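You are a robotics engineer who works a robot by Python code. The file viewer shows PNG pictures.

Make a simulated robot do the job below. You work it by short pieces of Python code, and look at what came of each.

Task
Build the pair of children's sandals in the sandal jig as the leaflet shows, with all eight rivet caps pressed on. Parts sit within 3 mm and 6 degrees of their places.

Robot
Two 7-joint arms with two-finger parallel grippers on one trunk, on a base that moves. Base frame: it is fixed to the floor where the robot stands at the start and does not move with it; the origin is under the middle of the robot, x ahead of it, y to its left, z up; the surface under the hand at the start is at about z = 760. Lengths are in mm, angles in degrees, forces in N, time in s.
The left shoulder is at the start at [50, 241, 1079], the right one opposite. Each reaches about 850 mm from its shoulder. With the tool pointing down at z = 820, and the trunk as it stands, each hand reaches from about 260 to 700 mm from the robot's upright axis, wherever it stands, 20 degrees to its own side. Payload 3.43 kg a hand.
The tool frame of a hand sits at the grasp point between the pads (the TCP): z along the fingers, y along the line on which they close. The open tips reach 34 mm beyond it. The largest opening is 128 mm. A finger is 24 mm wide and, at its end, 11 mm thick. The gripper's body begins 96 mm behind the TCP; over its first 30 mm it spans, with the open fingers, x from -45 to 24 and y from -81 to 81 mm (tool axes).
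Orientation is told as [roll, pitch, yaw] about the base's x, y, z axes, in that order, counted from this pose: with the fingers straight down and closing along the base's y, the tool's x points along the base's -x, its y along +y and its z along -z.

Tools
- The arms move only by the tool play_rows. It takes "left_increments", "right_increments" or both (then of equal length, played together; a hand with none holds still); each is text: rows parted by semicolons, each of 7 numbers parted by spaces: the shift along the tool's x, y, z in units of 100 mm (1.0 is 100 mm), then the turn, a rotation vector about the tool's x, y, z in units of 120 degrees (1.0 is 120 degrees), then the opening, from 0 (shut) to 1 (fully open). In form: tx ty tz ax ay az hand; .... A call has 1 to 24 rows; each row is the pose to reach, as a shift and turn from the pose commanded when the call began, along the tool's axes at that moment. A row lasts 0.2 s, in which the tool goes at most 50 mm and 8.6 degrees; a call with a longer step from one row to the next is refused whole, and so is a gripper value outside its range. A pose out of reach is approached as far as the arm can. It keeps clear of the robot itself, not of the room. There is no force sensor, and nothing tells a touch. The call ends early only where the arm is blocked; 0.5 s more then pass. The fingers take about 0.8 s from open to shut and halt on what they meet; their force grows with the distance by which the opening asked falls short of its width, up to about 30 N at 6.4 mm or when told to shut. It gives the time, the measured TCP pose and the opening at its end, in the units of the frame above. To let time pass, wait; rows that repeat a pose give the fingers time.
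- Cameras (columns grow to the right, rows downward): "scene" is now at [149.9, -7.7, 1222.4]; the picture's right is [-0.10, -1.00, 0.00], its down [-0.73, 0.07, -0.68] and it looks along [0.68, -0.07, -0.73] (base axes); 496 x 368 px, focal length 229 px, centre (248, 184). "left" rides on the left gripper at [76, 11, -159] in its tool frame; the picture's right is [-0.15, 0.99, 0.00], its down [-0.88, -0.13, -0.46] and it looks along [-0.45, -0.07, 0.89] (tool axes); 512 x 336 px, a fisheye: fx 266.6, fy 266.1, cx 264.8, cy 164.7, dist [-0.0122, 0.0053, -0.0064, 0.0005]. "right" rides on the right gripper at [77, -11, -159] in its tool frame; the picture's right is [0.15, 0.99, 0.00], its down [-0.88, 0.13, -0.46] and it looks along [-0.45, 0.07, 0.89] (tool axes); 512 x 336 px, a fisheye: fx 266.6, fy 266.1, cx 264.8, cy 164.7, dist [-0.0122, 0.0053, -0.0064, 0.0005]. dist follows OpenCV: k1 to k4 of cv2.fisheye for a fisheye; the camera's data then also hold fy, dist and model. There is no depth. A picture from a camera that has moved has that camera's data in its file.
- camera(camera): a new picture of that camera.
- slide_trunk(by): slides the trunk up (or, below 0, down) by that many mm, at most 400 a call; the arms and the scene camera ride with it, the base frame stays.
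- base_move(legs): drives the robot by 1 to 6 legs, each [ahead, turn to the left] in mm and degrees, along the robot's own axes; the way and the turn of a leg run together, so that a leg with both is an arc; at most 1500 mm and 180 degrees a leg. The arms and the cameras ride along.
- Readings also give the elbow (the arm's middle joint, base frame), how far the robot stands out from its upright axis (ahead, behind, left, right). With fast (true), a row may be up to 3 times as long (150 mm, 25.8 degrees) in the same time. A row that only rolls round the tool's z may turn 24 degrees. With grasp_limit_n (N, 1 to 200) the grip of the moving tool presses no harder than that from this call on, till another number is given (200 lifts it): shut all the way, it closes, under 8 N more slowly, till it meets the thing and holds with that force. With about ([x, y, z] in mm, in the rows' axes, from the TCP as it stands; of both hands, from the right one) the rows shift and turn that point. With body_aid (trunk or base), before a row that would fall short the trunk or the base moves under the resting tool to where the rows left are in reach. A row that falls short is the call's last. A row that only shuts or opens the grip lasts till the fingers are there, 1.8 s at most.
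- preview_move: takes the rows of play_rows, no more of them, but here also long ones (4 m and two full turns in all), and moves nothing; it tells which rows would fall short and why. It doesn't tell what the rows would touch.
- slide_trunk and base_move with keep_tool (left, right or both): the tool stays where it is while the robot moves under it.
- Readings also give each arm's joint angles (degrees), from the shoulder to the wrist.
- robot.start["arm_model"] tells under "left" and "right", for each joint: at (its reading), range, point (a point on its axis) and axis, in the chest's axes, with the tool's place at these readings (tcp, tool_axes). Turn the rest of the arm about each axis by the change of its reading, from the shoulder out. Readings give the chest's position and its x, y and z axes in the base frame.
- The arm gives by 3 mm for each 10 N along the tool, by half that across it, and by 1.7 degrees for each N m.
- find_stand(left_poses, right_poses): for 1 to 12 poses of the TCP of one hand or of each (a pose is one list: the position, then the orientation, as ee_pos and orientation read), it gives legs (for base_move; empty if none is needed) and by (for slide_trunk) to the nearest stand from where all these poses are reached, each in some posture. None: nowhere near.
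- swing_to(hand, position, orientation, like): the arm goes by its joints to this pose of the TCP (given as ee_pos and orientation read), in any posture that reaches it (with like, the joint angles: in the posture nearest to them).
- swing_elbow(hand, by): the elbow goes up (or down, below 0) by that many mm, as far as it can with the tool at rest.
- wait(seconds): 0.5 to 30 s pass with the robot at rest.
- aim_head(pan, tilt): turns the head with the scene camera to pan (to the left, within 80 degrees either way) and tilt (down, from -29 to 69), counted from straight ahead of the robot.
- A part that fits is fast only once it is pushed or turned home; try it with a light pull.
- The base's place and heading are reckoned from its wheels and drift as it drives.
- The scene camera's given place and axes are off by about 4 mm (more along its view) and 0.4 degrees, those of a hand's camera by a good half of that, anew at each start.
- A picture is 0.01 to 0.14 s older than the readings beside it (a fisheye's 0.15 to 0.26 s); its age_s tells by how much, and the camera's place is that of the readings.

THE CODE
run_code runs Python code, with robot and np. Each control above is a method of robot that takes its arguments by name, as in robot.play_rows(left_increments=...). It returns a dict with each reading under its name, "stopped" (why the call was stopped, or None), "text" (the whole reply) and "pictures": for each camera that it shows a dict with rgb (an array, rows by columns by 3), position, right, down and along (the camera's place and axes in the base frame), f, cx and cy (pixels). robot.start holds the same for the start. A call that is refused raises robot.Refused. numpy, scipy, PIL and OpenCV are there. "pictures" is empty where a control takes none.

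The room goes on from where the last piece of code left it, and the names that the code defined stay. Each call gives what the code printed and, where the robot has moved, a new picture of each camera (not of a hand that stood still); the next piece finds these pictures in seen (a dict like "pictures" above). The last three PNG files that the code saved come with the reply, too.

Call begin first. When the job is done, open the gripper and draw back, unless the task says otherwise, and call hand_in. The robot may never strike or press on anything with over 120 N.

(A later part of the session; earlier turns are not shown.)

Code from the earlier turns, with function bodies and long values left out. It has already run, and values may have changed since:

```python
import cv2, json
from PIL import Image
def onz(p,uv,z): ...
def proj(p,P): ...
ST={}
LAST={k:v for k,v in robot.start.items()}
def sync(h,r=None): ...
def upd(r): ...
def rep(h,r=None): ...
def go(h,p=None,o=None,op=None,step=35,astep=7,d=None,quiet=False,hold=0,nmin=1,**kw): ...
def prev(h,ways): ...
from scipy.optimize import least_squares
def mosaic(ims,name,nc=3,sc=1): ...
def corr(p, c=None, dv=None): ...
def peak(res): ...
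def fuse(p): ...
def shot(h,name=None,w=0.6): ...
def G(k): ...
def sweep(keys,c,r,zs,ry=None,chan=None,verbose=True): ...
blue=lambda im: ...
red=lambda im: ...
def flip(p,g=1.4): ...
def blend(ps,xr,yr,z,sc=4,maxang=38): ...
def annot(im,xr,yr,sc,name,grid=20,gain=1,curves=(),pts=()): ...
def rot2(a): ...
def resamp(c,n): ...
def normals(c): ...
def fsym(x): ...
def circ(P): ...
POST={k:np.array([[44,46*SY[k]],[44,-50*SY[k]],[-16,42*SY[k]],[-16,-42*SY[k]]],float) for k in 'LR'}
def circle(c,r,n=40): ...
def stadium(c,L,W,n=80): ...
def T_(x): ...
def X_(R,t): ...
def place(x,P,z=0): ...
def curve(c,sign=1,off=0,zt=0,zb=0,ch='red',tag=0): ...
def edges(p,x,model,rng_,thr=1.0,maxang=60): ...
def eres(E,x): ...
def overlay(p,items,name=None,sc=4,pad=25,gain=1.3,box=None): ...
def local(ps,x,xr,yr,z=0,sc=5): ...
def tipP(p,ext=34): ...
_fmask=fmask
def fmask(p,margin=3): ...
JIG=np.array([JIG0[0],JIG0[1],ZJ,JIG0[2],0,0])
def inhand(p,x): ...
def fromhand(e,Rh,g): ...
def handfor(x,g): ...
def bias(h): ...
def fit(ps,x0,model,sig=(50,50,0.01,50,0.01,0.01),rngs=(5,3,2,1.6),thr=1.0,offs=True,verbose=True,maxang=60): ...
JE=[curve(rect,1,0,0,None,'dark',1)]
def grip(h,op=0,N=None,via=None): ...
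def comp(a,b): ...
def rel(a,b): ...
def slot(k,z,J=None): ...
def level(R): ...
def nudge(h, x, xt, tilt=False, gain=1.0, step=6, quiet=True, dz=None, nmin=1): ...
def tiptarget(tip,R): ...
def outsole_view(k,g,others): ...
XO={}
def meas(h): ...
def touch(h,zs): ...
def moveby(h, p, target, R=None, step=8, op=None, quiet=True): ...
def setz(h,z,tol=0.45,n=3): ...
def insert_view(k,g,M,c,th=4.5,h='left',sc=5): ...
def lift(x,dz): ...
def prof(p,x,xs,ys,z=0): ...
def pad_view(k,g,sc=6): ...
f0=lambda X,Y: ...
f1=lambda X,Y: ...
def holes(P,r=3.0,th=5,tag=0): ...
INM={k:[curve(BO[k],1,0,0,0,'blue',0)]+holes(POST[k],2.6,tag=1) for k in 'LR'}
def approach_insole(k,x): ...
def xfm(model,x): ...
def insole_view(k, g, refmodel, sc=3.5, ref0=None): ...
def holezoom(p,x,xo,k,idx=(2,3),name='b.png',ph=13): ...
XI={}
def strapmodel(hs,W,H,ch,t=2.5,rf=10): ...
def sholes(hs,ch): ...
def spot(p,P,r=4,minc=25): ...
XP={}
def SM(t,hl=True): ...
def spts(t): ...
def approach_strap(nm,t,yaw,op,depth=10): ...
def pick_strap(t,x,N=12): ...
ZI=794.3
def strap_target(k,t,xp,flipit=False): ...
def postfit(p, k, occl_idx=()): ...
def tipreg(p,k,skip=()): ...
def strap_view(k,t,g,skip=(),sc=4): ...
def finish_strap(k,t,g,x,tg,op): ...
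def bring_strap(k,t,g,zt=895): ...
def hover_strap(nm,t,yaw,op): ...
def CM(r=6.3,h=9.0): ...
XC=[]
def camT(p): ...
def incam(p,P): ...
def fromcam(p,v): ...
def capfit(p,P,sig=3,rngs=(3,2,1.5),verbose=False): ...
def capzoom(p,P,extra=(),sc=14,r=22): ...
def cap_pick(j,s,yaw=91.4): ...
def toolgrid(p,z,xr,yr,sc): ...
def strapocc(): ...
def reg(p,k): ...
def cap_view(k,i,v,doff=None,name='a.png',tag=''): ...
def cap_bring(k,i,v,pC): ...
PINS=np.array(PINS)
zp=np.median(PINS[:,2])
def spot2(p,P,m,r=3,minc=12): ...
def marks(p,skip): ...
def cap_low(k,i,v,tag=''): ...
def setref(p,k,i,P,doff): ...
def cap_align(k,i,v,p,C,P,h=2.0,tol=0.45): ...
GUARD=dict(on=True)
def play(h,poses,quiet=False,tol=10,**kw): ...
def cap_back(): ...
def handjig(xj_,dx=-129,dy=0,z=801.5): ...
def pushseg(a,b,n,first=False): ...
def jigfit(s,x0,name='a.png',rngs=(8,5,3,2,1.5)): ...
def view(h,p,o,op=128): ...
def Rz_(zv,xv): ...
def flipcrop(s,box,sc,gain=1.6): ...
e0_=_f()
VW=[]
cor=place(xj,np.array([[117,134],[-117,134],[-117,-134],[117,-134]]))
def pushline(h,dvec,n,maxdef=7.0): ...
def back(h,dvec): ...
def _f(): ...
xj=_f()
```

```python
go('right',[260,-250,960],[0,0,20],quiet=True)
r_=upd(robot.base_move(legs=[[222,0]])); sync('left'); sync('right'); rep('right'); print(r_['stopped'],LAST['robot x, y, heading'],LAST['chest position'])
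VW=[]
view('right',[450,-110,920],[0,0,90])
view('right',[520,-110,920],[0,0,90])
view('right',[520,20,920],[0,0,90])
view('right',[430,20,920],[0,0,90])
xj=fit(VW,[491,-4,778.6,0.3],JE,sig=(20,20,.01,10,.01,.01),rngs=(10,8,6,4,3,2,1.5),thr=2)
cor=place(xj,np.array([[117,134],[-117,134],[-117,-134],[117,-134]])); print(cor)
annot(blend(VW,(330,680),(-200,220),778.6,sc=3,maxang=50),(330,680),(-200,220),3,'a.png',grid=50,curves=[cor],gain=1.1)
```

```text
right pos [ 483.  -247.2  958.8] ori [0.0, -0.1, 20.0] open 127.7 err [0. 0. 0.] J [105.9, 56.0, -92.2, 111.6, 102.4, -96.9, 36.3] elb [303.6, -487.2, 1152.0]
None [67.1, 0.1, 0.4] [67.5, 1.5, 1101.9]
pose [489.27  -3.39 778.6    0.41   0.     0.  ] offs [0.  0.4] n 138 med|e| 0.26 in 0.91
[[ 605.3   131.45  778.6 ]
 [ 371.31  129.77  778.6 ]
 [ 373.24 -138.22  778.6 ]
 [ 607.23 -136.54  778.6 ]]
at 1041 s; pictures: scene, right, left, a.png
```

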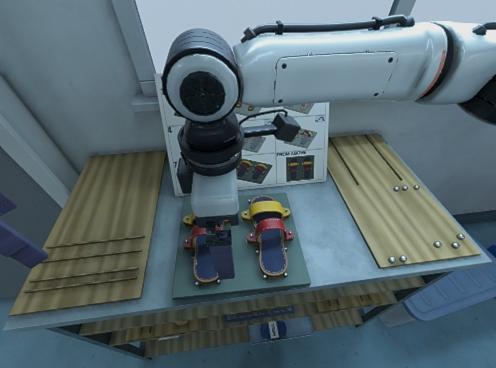

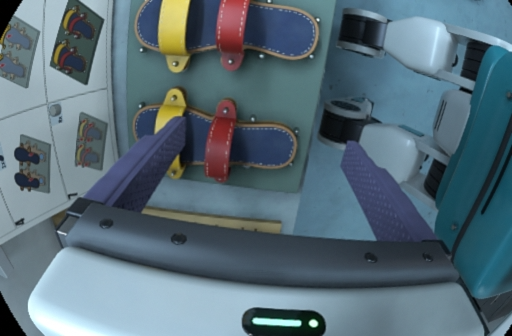

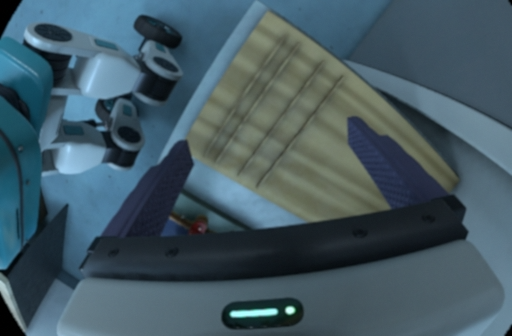

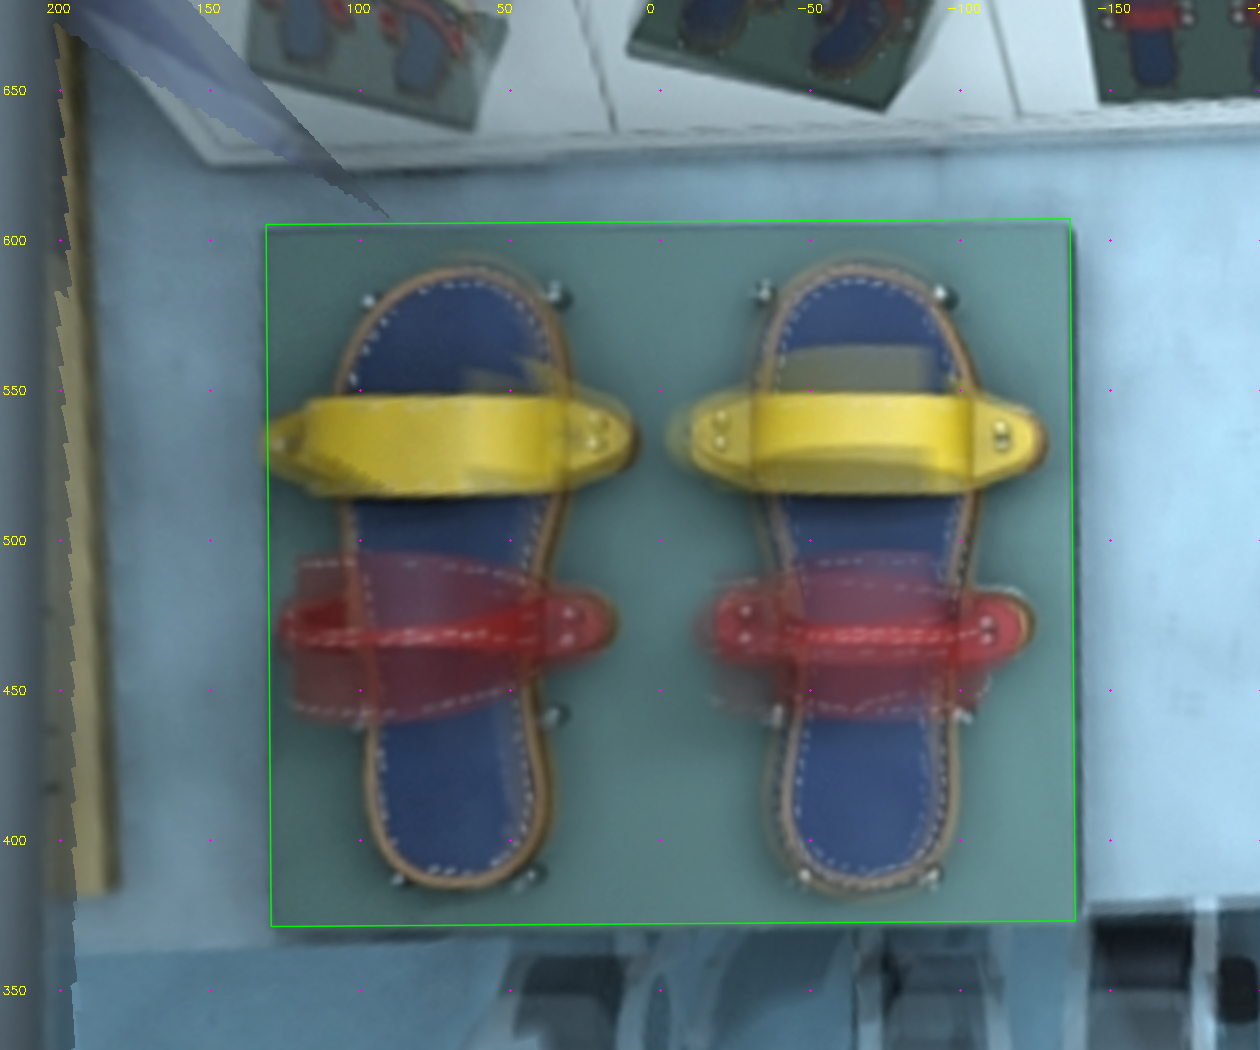

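```python
def _f():
    go('right',[470,-330,920],[0,0,90],quiet=True)
    q=place([xj[0],xj[1],802.5,xj[3]],np.array([[-3,134+12+9]]))[0]
    r=prev('left',[([*q[:2],920],[0,0,-89]),(q,[0,0,-89]),(q+[0,-40,0],[0,0,-89])]); assert 'every row' in r['text']
    go('left',[*q[:2],920],[0,0,-89],op=128,quiet=True)
    s=shot('left'); x=jigfit(s,xj)
    go('left',[*q[:2],835],step=20,quiet=True)
    s=shot('left'); print(s['ee'],q)
    overlay(s,[place(xj,c['P']) for c in JE]+[tipP(dict(s,ee=q))],'b.png',sc=2,box=(0,0,512,336))
    return q
qL=_f()
```

```text
every row is in reach
pose [489.14  -3.39 778.6    0.66   0.     0.  ] offs [0.  0.2] n 12 med|e| 0.11 in 1.00
[483.74 151.4  834.94] [485.15 151.59 802.5 ]
at 1048 s; pictures: scene, right, left, a.png, b.png
```

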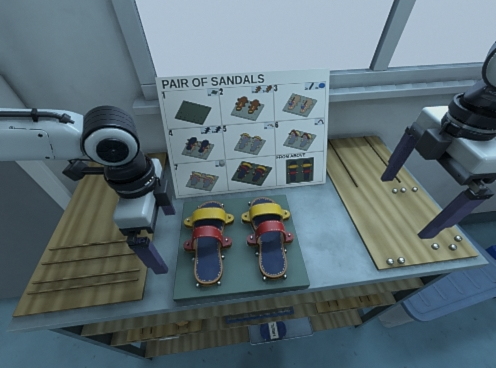

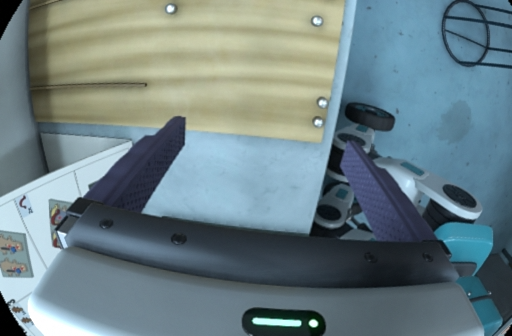

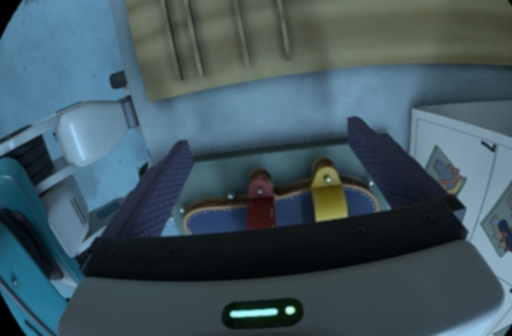

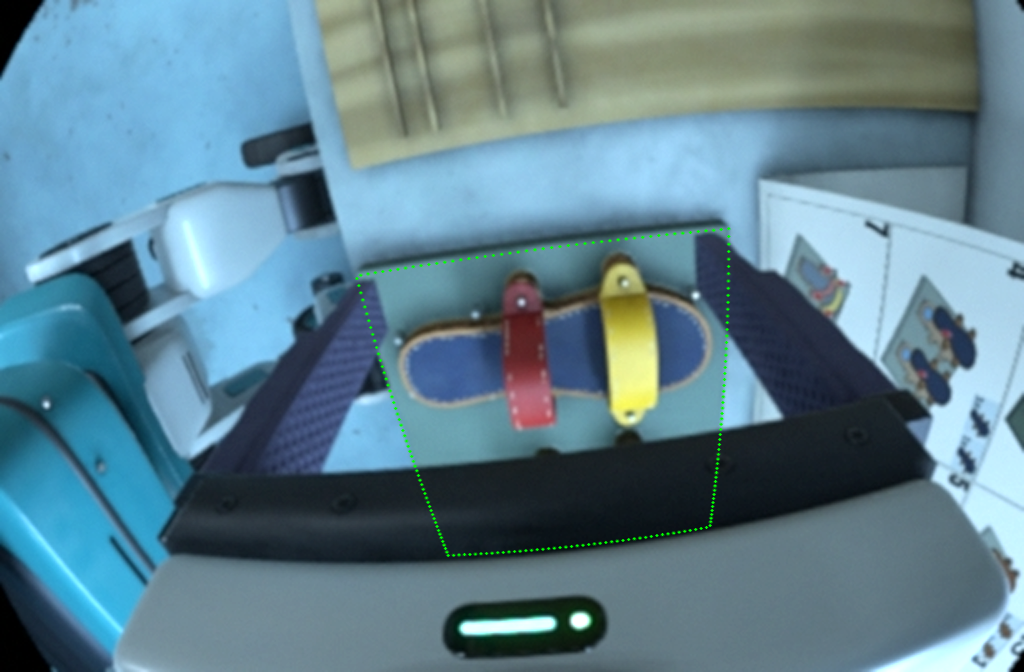

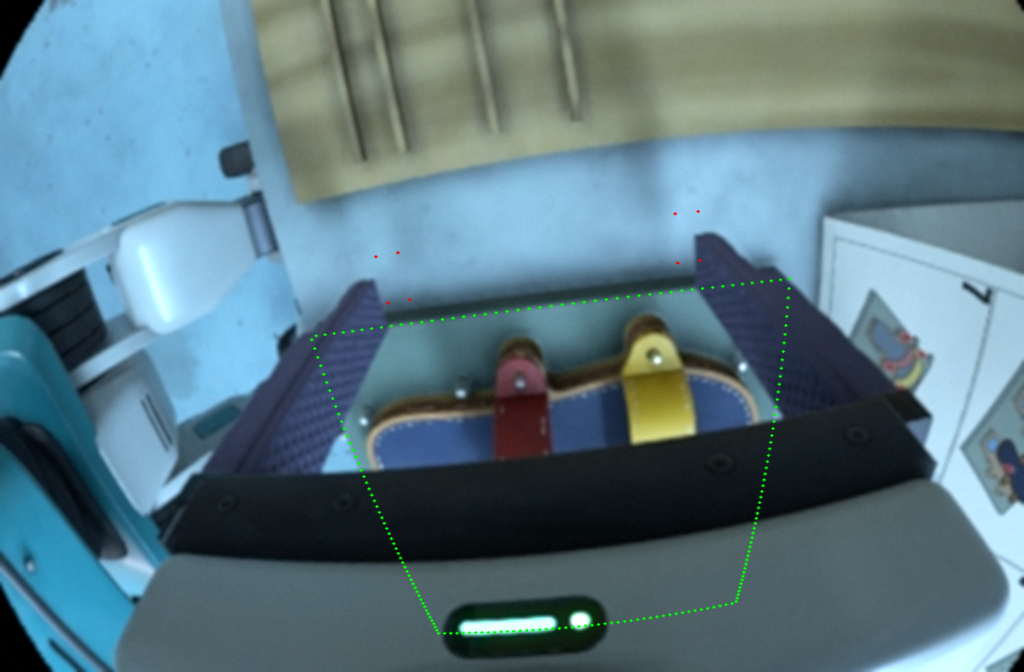

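```python
def _f():
    s=shot('left'); moveby('left',s,qL,step=8); s=shot('left'); print(s['ee'])
    pushline('left',[0.6,-3.4,0],10,maxdef=8.0)
    back('left',[0,14,0])
    go('left',[*ST['left']['p'][:2],920],step=25,quiet=True)
    s=shot('left'); x=jigfit(s,xj+[2,-18,0,0,0,0])
    go('left',[440,330,930],[0,0,-45],quiet=True)
    return x
xj=_f()
```

```text
[485.99 153.36 801.96]
give [ 0.3 -0.4  0. ] ee [487.1, 150.6, 801.2] [-0.2, -0.1, -88.8]
give [-1.1 -0.8  1.8] ee [486.3, 146.8, 803.0] [-0.1, -0.1, -88.8]
give [-0.9  0.2  2. ] ee [487.1, 144.4, 803.2] [-0.2, 0.4, -89.3]
give [-1.4  3.3  2. ] ee [487.2, 144.1, 803.2] [-0.3, 0.8, -89.5]
give [-1.1  5.6  1.3] ee [488.1, 143.0, 802.5] [-0.3, 1.1, -89.5]
give [-0.4  5.7  1.9] ee [489.4, 139.7, 803.1] [-0.5, 1.3, -89.5]
give [-1.5  4.6  1.9] ee [488.9, 135.2, 803.1] [-0.5, 1.2, -89.5]
give [-1.1  4.9  1.5] ee [489.9, 132.1, 802.7] [-0.5, 1.2, -89.3]
give [-0.7  7.6  2.3] ee [490.9, 131.4, 803.5] [-0.5, 1.3, -89.3]
give [-2.1  3.8  1.8] ee [490.1, 124.2, 803.0] [-0.4, 1.2, -89.2]
pose [490.5  -21.4  778.6    0.88   0.     0.  ] offs [0.   0.02] n 14 med|e| 0.17 in 0.93
at 1063 s; pictures: scene, left, a.png
```

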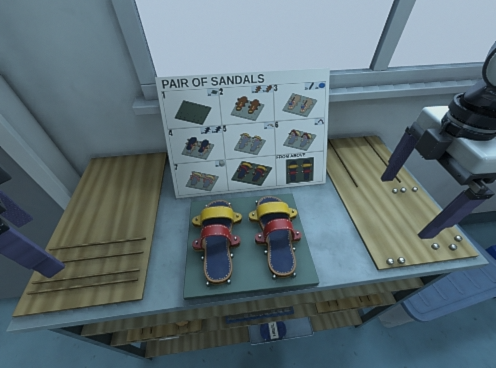

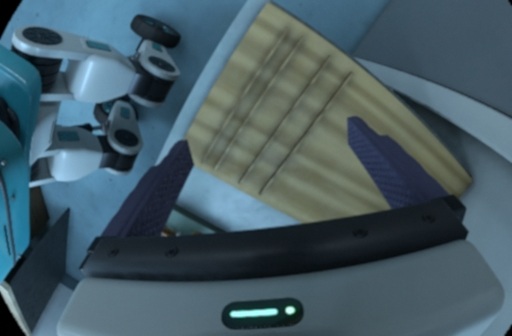

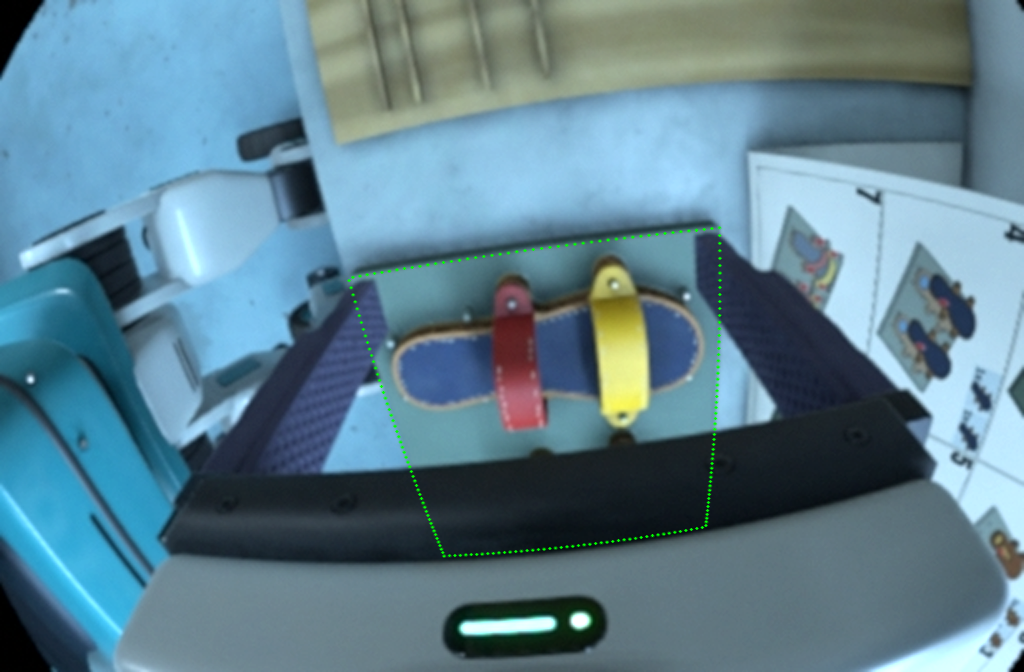

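```python
print(JIG,XP,XI,XO); print(np.array(PINS)); print(zp)
VW=[]
for x_,y_ in ((470,-130),(530,-130),(530,-60),(470,-60),(470,10),(530,10),(530,80),(470,80),(470,140),(525,140)):
    view('right',[x_,y_,900],[0,0,91])
go('right',[480,-130,900],quiet=True)
xj=fit(VW,xj,JE,sig=(20,20,.01,10,.01,.01),rngs=(6,4,3,2,1.5),thr=2)
```

```text
[490.    -0.52 778.58   1.46   0.     0.  ] {'L': array([490.3 ,  67.95, 803.  ,   1.33,   0.  ,   0.  ]), 'R': array([492.35, -68.77, 803.  ,   1.6 ,   0.  ,   0.  ])} {'L': array([490.62,  67.37, 795.7 ,   1.48,   0.13,   0.03]), 'R': array([492.29, -68.91, 793.31,   1.2 ,   1.52,  -0.33])} {'L': array([489.53,  67.86, 790.1 ,   1.43,   0.  ,   0.  ]), 'R': array([491.78, -68.57, 790.1 ,   1.61,   0.  ,   0.  ])}
[[577.99  95.48 789.92]
 [581.41  36.01 787.91]
 [582.41 -32.42 788.77]
 [582.98 -91.73 788.64]
 [442.05  96.31 788.72]
 [442.98  34.74 787.92]
 [445.01 -38.22 788.12]
 [447.19 -99.7  787.6 ]
 [384.35  81.73 774.87]
 [389.84  41.42 788.4 ]
 [391.98 -48.18 788.61]
 [392.65 -89.49 786.41]]
788.2644969471157
pose [490.37 -21.58 778.6    0.88   0.     0.  ] offs [0.   0.29] n 580 med|e| 0.44 in 0.74
at 1080 s; pictures: scene, right
```

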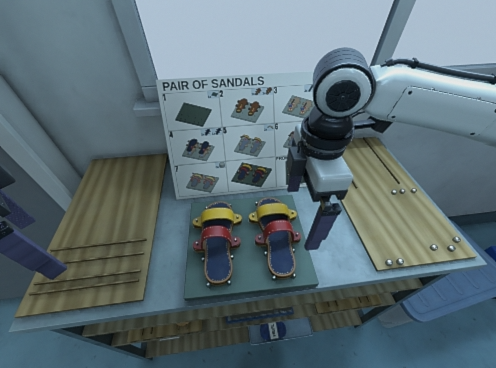

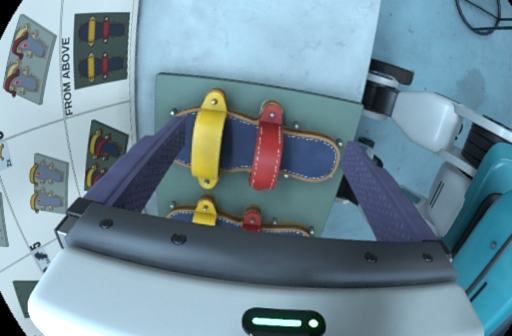

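```python
OLD=dict(JIG=np.array(JIG).copy(),XP={k_:v_.copy() for k_,v_ in XP.items()},PINS=np.array(PINS).copy(),XO={k_:v_.copy() for k_,v_ in XO.items()})
def _f():
    global JIG,PINS
    JIG=np.array(xj); D=lambda x:comp(JIG,rel(OLD['JIG'],x))
    for k in 'LR': XP[k]=np.array(D(OLD['XP'][k])); XO[k]=np.array(D(OLD['XO'][k]))
    Rj,tj=T_(OLD['JIG']); pl=(OLD['PINS']-tj)@Rj
    pl[8]=[pl[9][0],138-pl[9][1]-6,pl[9][2]]
    pl[8][1]=-pl[11][1]
    PINS=place(JIG,pl); PINS[:,2]=zp
_f()
def bundle(VW,pts,it=2,r=3):
    names=list(pts); X=np.array([pts[n] for n in names]); X0=X.copy(); dv=np.zeros((len(VW),6))
    for it_ in range(it):
        obs=[]
        for a,s0 in enumerate(VW):
            s=corr(s0,dv=dv[a]); m=_fmask(s,2)
            for Q in strapocc():
                q=proj(s,Q).astype(np.float32); cv2.fillPoly(m,[cv2.convexHull(q).astype(np.int32)],0)
            for b,n in enumerate(names):
                if np.linalg.norm(X[b,:2]-s['position'][:2])>170: continue
                w=spot2(s,X[b],m,r=r)
                if w is not None: obs.append((a,b,proj(s,w)[0]))
        def res(v):
            Xv=v[:X.size].reshape(-1,3); d=v[X.size:].reshape(-1,6); out=[]
            for a,s0 in enumerate(VW):
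                o=[t for t in obs if t[0]==a]
                if o: out.append(((proj(corr(s0,dv=d[a]),Xv[[t[1] for t in o]])-np.array([t[2] for t in o]))/0.25).ravel())
            return np.r_[np.concatenate(out),(d/[.4,.4,.4,.12,.12,.12]).ravel(),((Xv-X0)/[5,5,1.5]).ravel()]
        rr=least_squares(res,np.r_[X.ravel(),dv.ravel()],loss='soft_l1'); X=rr.x[:X.size].reshape(-1,3); dv=rr.x[X.size:].reshape(-1,6)
    e=rr.fun[:2*len(obs)]*0.25; print('obs',len(obs),'rms px %.2f'%e.std())
    for b,n in enumerate(names): print(n,X[b],'moved',X[b]-X0[b],'n',sum(t[1]==b for t in obs))
    return dict(zip(names,X)),dv
pts_={(k_,i_):place(XP[k_],POST[k_][[i_]])[0] for k_ in 'LR' for i_ in range(4)}
pts_.update({j_:PINS[j_] for j_ in range(12)})
BX,BDV=bundle(VW,pts_)
print(BDV)
```

```text
obs 98 rms px 0.29
('L', 0) [532.35  93.05 802.77] moved [-2.41 -0.41 -0.25] n 6
('L', 1) [533.43  -2.68 803.26] moved [-2.6  -0.15  0.24] n 6
('L', 2) [472.39  88.33 803.75] moved [-2.43 -0.35  0.73] n 4
('L', 3) [473.46   4.38 803.5 ] moved [-2.46 -0.3   0.48] n 6
('R', 0) [ 534.39 -136.45  802.99] moved [-2.46 -1.39 -0.03] n 4
('R', 1) [534.11 -40.83 803.42] moved [-1.03 -1.75  0.4 ] n 5
('R', 2) [ 474.41 -132.75  803.09] moved [-2.38 -0.61  0.07] n 4
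('R', 3) [474.08 -48.95 803.09] moved [-1.21 -0.81  0.07] n 4
0 [578.96  73.51 787.69] moved [-0.37 -0.02 -0.58] n 5
1 [580.76  14.04 787.5 ] moved [-1.39  0.01 -0.77] n 5
2 [581.7  -54.18 787.47] moved [-0.76  0.23 -0.8 ] n 5
3 [ 581.56 -113.71  787.24] moved [-0.86  0.01 -1.02] n 4
4 [441.99  75.7  787.48] moved [-1.41 -0.03 -0.79] n 5
5 [442.59  14.22 787.68] moved [-1.12  0.06 -0.59] n 6
6 [443.54 -58.65 788.03] moved [-1.46  0.17 -0.24] n 5
7 [ 444.45 -119.87  785.86] moved [-2.12  0.45 -2.4 ] n 5
8 [388.63  63.53 788.18] moved [-1.37  0.16 -0.08] n 5
9 [389.28  21.84 787.56] moved [-1.36  0.47 -0.7 ] n 5
10 [390.5  -67.88 788.01] moved [-1.38  0.37 -0.25] n 4
11 [ 391.15 -109.62  788.09] moved [-0.97 -0.06 -0.17] n 5
[[-0.58 -0.07  0.14  0.    0.05 -0.01]
 [-0.37  0.4  -0.04  0.04  0.03 -0.  ]
 [ 0.1  -0.18 -0.2   0.   -0.02  0.04]
 [ 0.33  0.5   0.11  0.04 -0.03 -0.03]
 [-0.06  0.17  0.31  0.   -0.03  0.02]
 [-0.23 -0.05 -0.12 -0.07  0.04  0.07]
 [ 0.42 -0.89 -0.   -0.03 -0.04  0.09]
 [ 0.13  0.5   0.39  0.04 -0.01  0.06]
 [ 0.32 -0.23 -0.17 -0.01 -0.05 -0.02]
 [ 0.04 -0.23  0.09 -0.05 -0.01  0.08]]
at 1080 s; pictures: none, as the robot has not moved
```

```python
def _f():
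    global PINS,zp
    for k in 'LR':
        Q=np.array([BX[(k,i)][:2] for i in range(4)])
        rr=least_squares(lambda v:(place([v[0],v[1],803,v[2]],POST[k])[:,:2]-Q).ravel(),[XP[k][0],XP[k][1],XP[k][3]])
        XP[k]=np.array([rr.x[0],rr.x[1],803,rr.x[2],0,0]); print(k,XP[k],rr.fun,'in jig',rel(JIG,XP[k]))
    PINS=np.array([BX[j] for j in range(12)]); zp=787.7; PINS[:,2]=zp
    VC=[corr(s,dv=BDV[a]) for a,s in enumerate(VW)]
    for k in 'LR':
        oc=[]
        qs=[]
        for s in VC:
            oc=[]
            for Q in strapocc():
                q=proj(s,Q).astype(np.float32); oc.append(Q[cv2.convexHull(q,returnPoints=False)[:,0]])
            qs.append(dict(s,occl=oc))
        xi=fit(qs,lift(XP[k],ZI-803+0.3),[INM[k][0]],sig=(5,5,2,2,1,1),rngs=(3,2,1.5),thr=3,maxang=45); print('insole',k,rel(JIG,xi))
    im=blend(VC,(360,620),(-170,130),796.8,sc=5,maxang=22)
    annot(im,(360,620),(-170,130),5,'a.png',grid=0,pts=[place(XP[k],POST[k][[i]])[0] for k in 'LR' for i in range(4)],gain=1.2)
    return VC
VC=_f()
```

```text
L [488.9   46.59 803.     0.72   0.     0.  ] [-0.03  0.09  0.09 -0.17 -0.01  0.06 -0.04  0.02] in jig [-0.44 68.19 24.4  -0.16 -0.   -0.  ]
R [490.25 -90.79 803.     0.2    0.     0.  ] [ 0.02 -0.19 -0.03  0.18 -0.02 -0.1   0.03  0.11] in jig [ -1.18 -69.2   24.4   -0.68  -0.    -0.  ]
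pose [489.27  46.08 794.09   0.82  -2.24   0.  ] offs [0.23] n 635 med|e| 0.23 in 0.91
insole L [-0.07 67.66 15.49 -0.05 -2.24  0.  ]
pose [490.69 -91.02 794.41  -0.22  -0.92   0.17] offs [0.18] n 486 med|e| 0.18 in 0.97
insole R [ -0.74 -69.44  15.82  -1.09  -0.93   0.17]
at 1080 s; pictures: a.png
```

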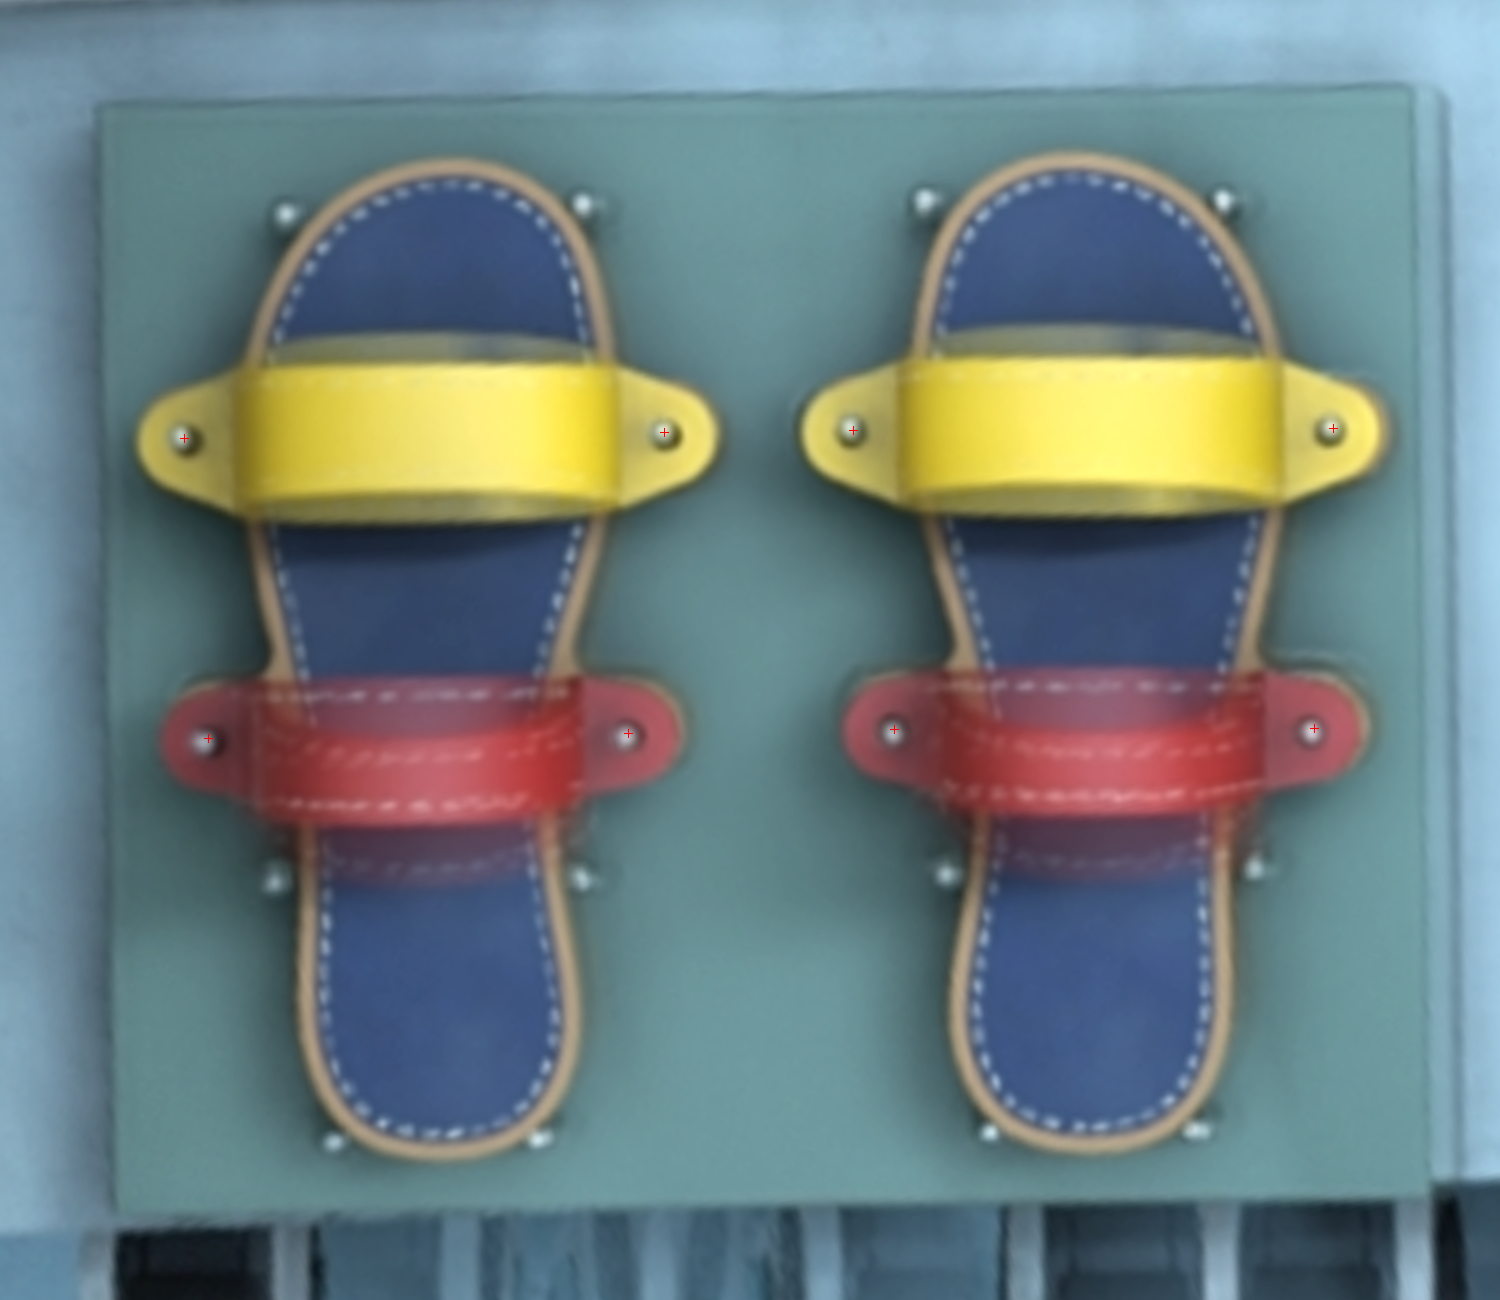

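```python
def _f():
    ims=[]
    go('right',[480,-300,900],[0,0,91],op=60,quiet=True)
    for pos,js in (([410,-345,870],(0,1)),([435,-480,870],(2,3,4)),([595,-470,870],(5,6,7))):
        go('right',pos,[0,0,91],op=128,quiet=True); s=shot('right')
        for j in js:
            # coarse: bright blob in blue
            c=proj(s,np.r_[XC[j][:2],778])[0]; u,v=int(round(c[0])),int(round(c[1])); r=9
            g=s['rgb'][v-r-3:v+r+4,u-r-3:u+r+4,2].astype(np.float32); g=cv2.GaussianBlur(g,(0,0),2.5)
            a,b,_=peak(g[2:-2,2:-2].copy()); w=onz(s,[u-r-1+a,v-r-1+b],778); w[2]=769.6
            c2=capfit(s,w); print(j,XC[j][:2],w[:2],c2[:2]); XC[j]=c2; ims.append(capzoom(s,c2,sc=8,r=20))
    mosaic(ims,'a.png',nc=4)
_f()
```

```text
0 [ 406.86 -321.72] [ 404.65 -322.07] [ 404.   -322.07]
1 [ 407.17 -346.62] [ 405.09 -346.97] [ 403.99 -346.18]
2 [ 432.28 -440.47] [ 429.4  -440.43] [ 428.84 -439.47]
3 [ 426.46 -478.24] [ 424.02 -478.07] [ 423.47 -477.6 ]
4 [ 445.91 -505.31] [ 443.46 -504.83] [ 442.75 -504.76]
5 [ 598.62 -436.56] [ 594.22 -435.7 ] [ 594.12 -435.58]
6 [ 599.43 -460.84] [ 595.01 -460.12] [ 594.95 -459.47]
7 [ 599.   -493.27] [ 594.94 -492.79] [ 594.6  -492.45]
at 1087 s; pictures: scene, right, a.png
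```

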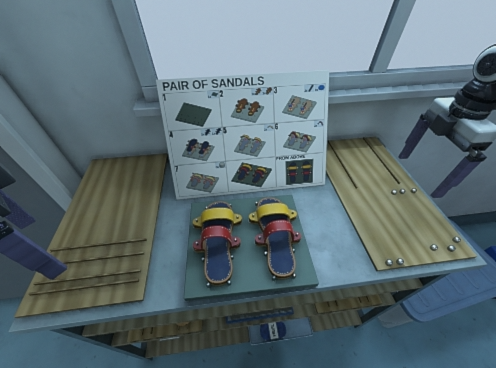

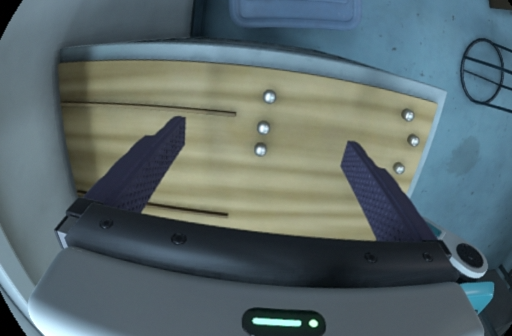

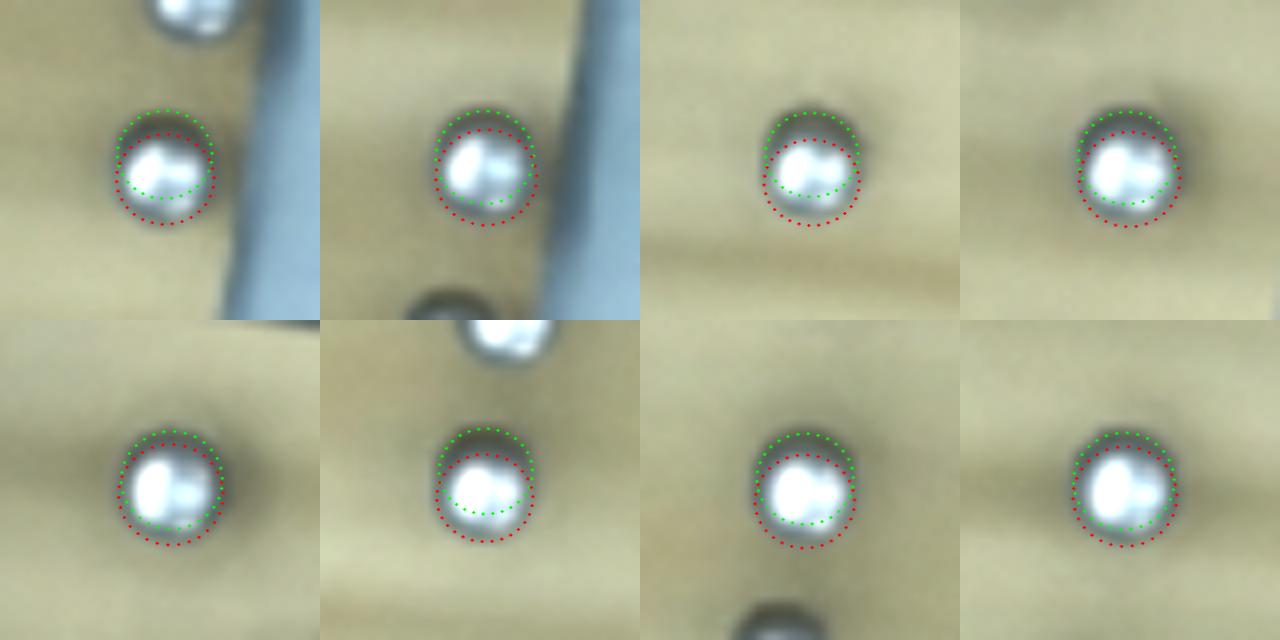

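```python
CS={}
def cap_start(j,k,i):
    s=-1 if (k,i) in (('R',0),('R',2),('L',1),('L',3)) else 1
    v,pk=cap_pick(j,s,yaw=90.5)
    import shutil; shutil.copy('a.png','b.png')
    CS.clear(); CS.update(j=j,k=k,i=i,s=s,v=v,pk=pk)
    p,C,P,doff=cap_bring(k,i,v,pk)
    setref(p,k,i,P,doff); CS.update(p=p,C=C,P=P)
cap_start(2,'R',0)
```

```text
z 805.870207435553
open [-6.18  0.53 36.27]
right opening 11.5
opening 11.5 z at grip 805.820207435553
spot [-0.2   0.21  0.  ] strength 46
high cap-post [-0.03 -1.19 26.81] cap-stored [ 0.25 -1.99 26.8 ] n 39 dz 0.2 ee [ 534.91 -143.9   866.44] open 11.5
marks [3, 7, 11, ('R', 2)]
at 1100 s; pictures: scene, right, b.png, a.png
```

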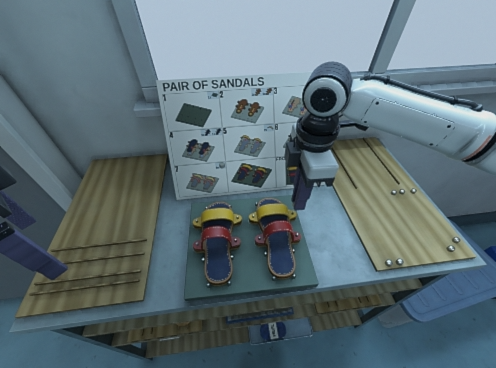

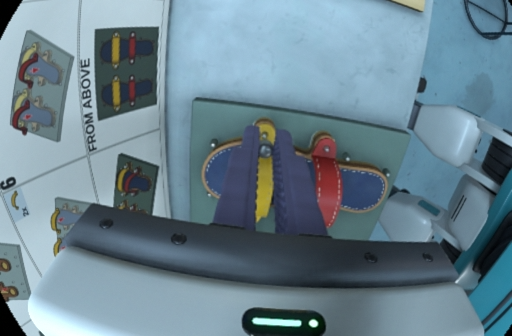

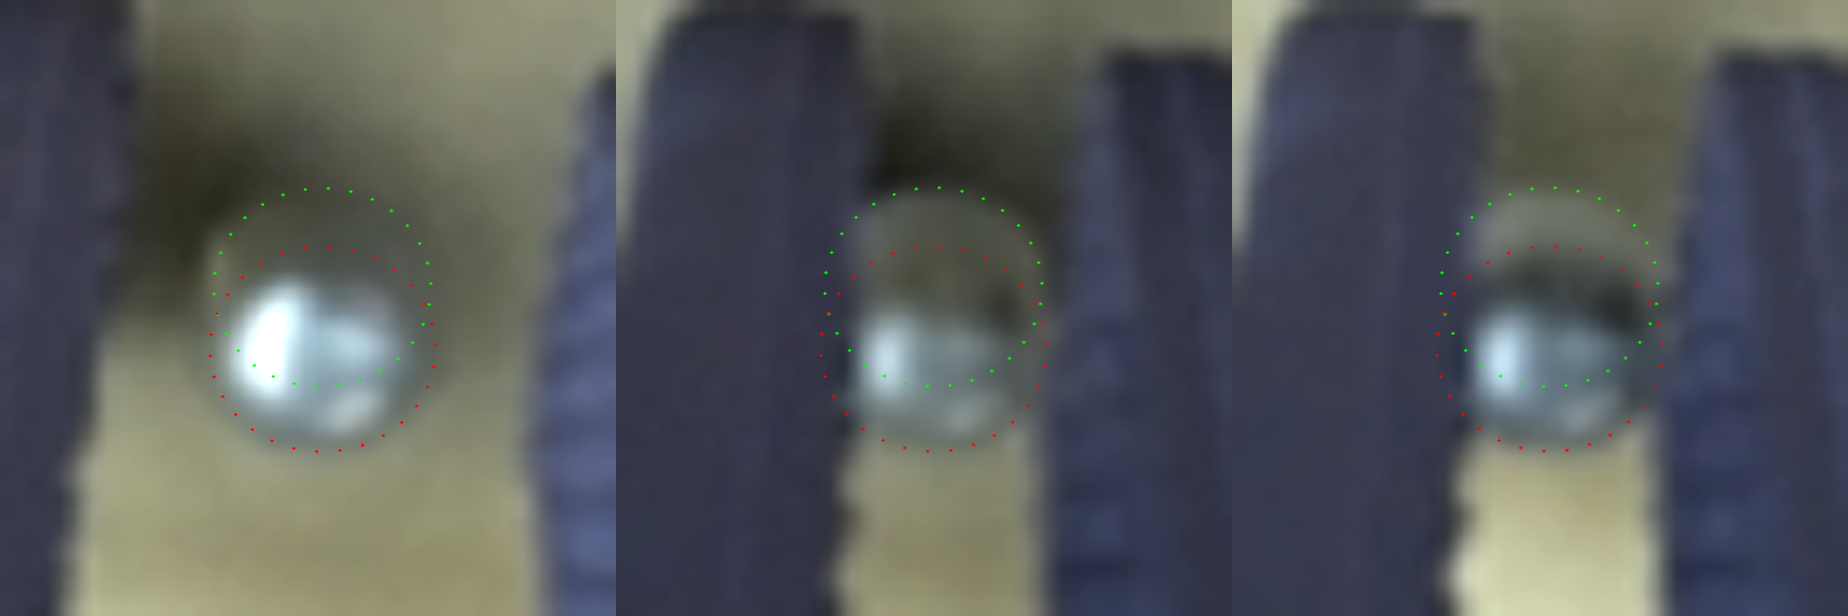

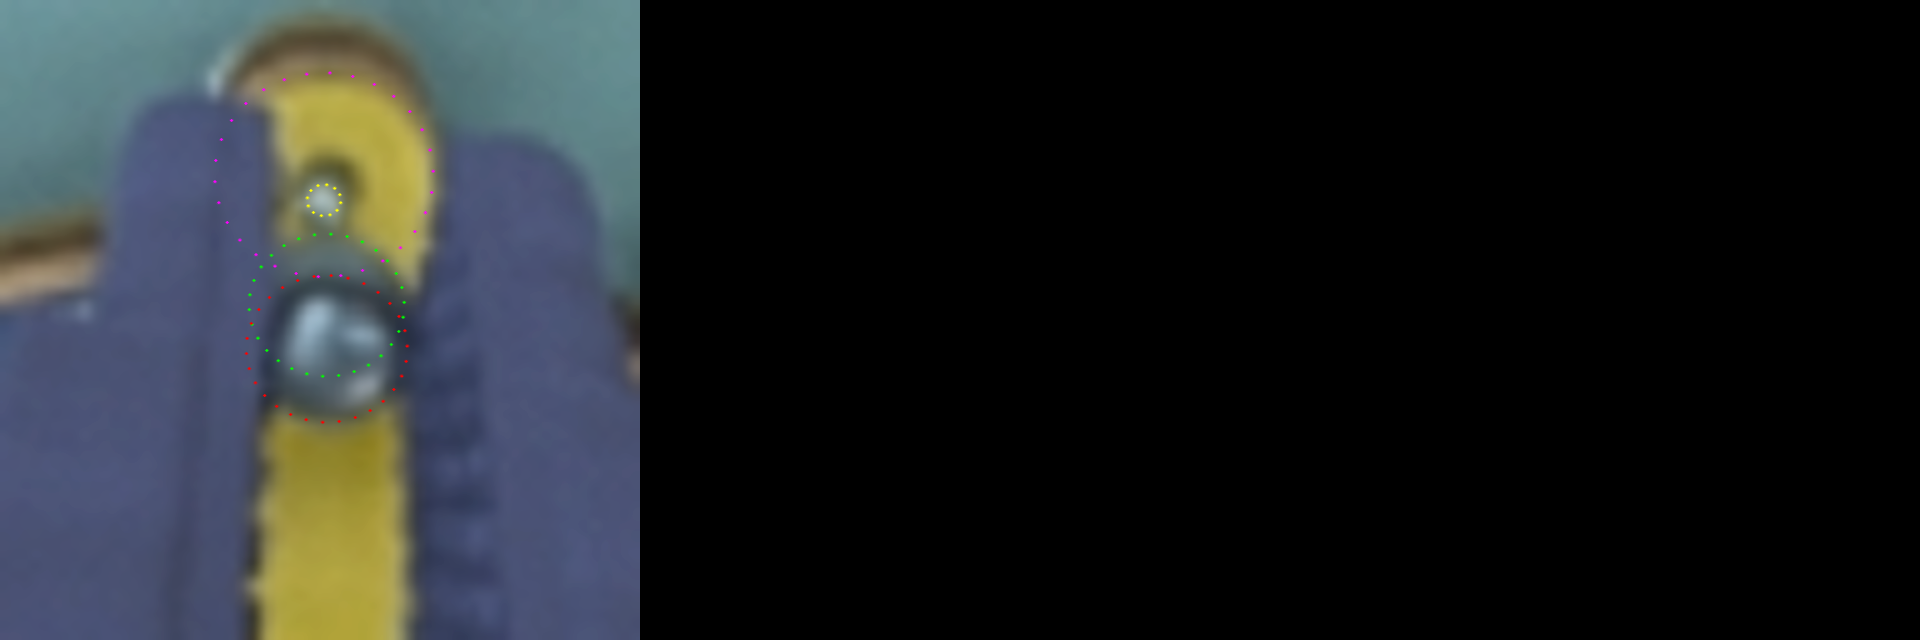

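```python
def cap_align2(h=2.0,tol=0.45,first=True):
    k,i,v=CS['k'],CS['i'],CS['v']; p,C,Pp=CS['p'],CS['C'],CS['P']
    if first:
        d=Pp+[0,0,h+2]-C; assert np.hypot(*d[:2])<5 and -30<d[2]<0, d
        go('right',d=d,step=6,quiet=True)
        p,C,Pp=cap_low(k,i,v,'low')
    for it in range(5):
        e=Pp+[0,0,h]-C; assert np.hypot(*e[:2])<4 and abs(e[2])<5, e
        if np.hypot(*e[:2])<tol and it>0: break
        go('right',d=e*[0.75,0.75,1 if abs(e[2])>0.8 else 0],step=3,quiet=True)
        p,C,Pp=cap_low(k,i,v,'low')
    CS.update(p=p,C=C,P=Pp)
cap_align2()
```

```text
low cap-post [ 0.18 -0.48  3.45] | marks [ 0.24 -0.36] 4 [0.21 0.14] blue [ 0.04 -0.69] stored [ 0.2  -0.54] dz -0.6 z 842.8
low cap-post [-0.04  0.18  1.7 ] | marks [-0.05  0.21] 4 [0.24 0.15] blue [-0.31 -0.  ] stored [0.52 0.46] dz -0.9 z 841.1
at 1103 s; pictures: scene, right, a.png
```

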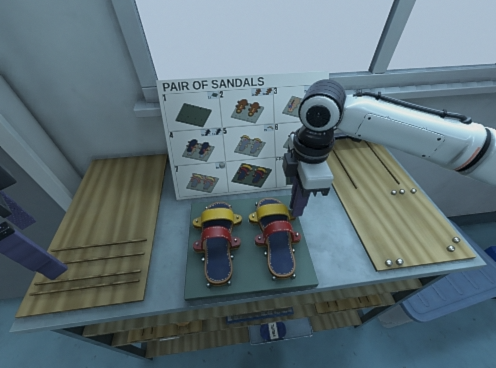

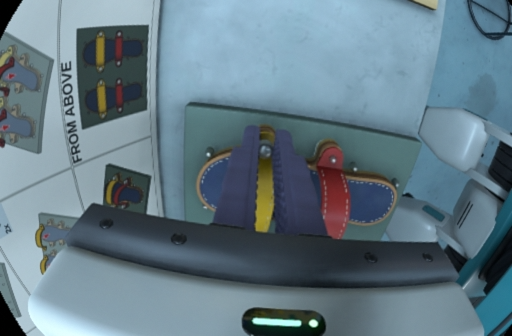

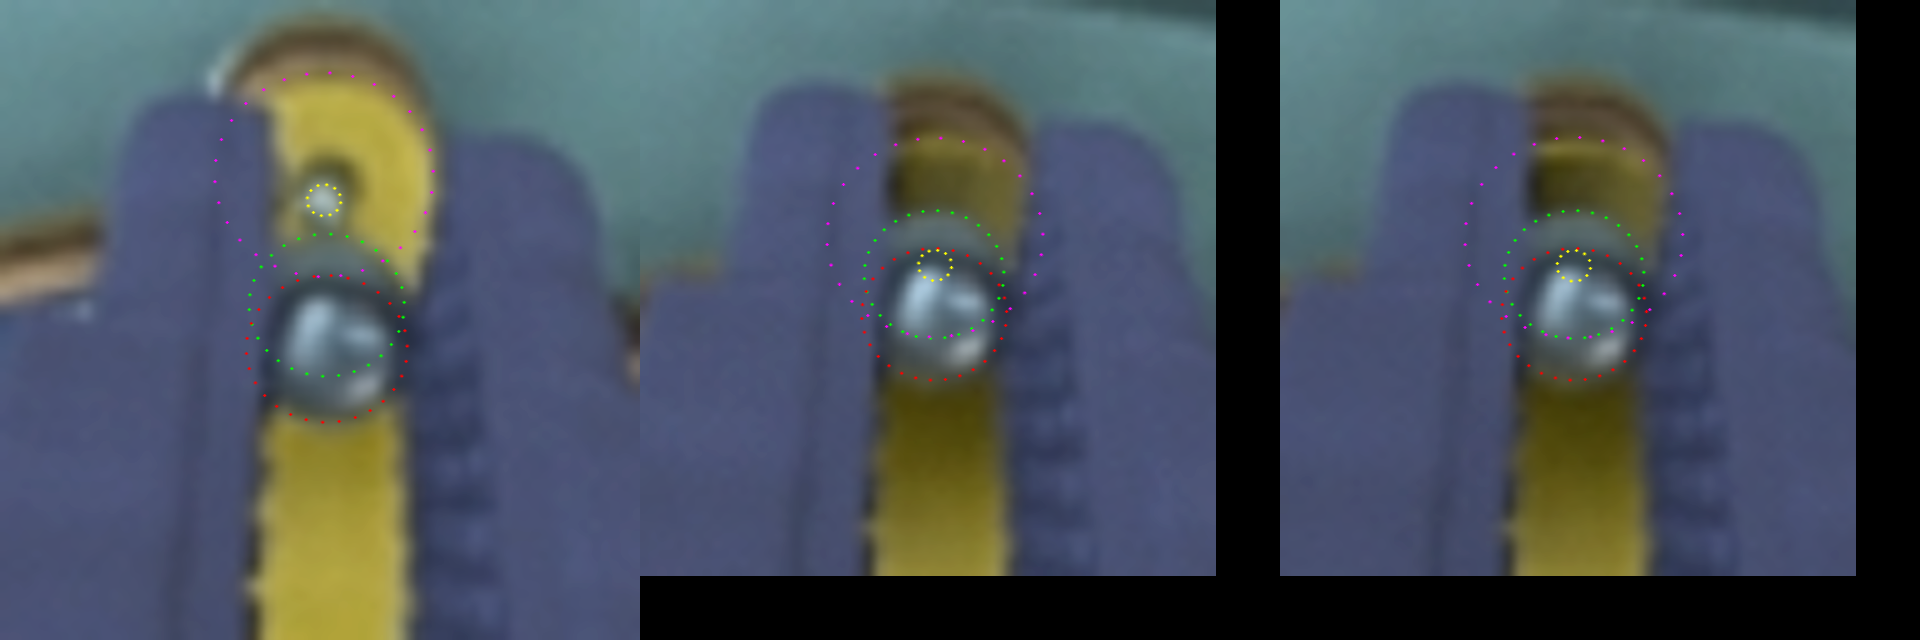

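```python
def cap_down(n,dz=1.5,maxgive=4.0):
    k,i,v=CS['k'],CS['i'],CS['v']; ims=[]
    for it in range(n):
        go('right',d=[0,0,-dz],step=1.5,quiet=True,tol=16)
        s=shot('right',w=0.5); C=fromcam(s,v); g=s['ee'][2]-ST['right']['p'][2]
        print('capz %.2f give %.2f xy %s ori %s open %.1f'%(C[2],g,(C-CS['P'])[:2],s['eo'],s['open']))
        ims.append(capzoom(s,C,sc=7,r=32))
        if g>maxgive: break
    mosaic(ims[-8:],'a.png',nc=4); CS['last']=s; return C,g
cap_down(8)
```

```text
capz 803.40 give -0.58 xy [-1.58 -1.15] ori [ 0.2 -0.1 90.4] open 11.5
capz 801.81 give -0.63 xy [-1.72 -0.45] ori [ 0.2 -0.1 90.4] open 11.5
capz 800.28 give -0.73 xy [-0.39 -1.08] ori [ 0.3  0.  90.3] open 11.5
capz 799.07 give -0.64 xy [-0.12 -0.71] ori [ 0.2  0.  90.4] open 11.5
capz 797.87 give -0.29 xy [-0.35 -0.1 ] ori [ 0.2  0.  90.4] open 11.5
capz 796.43 give -0.08 xy [-0.85  0.26] ori [ 0.2 -0.1 90.3] open 11.5
capz 796.39 give 1.36 xy [-0.89  0.29] ori [ 0.1 -0.1 90.3] open 11.5
capz 796.47 give 2.92 xy [-0.63  0.35] ori [ 0.2 -0.1 90.4] open 11.5
at 1111 s; pictures: scene, right, a.png
```

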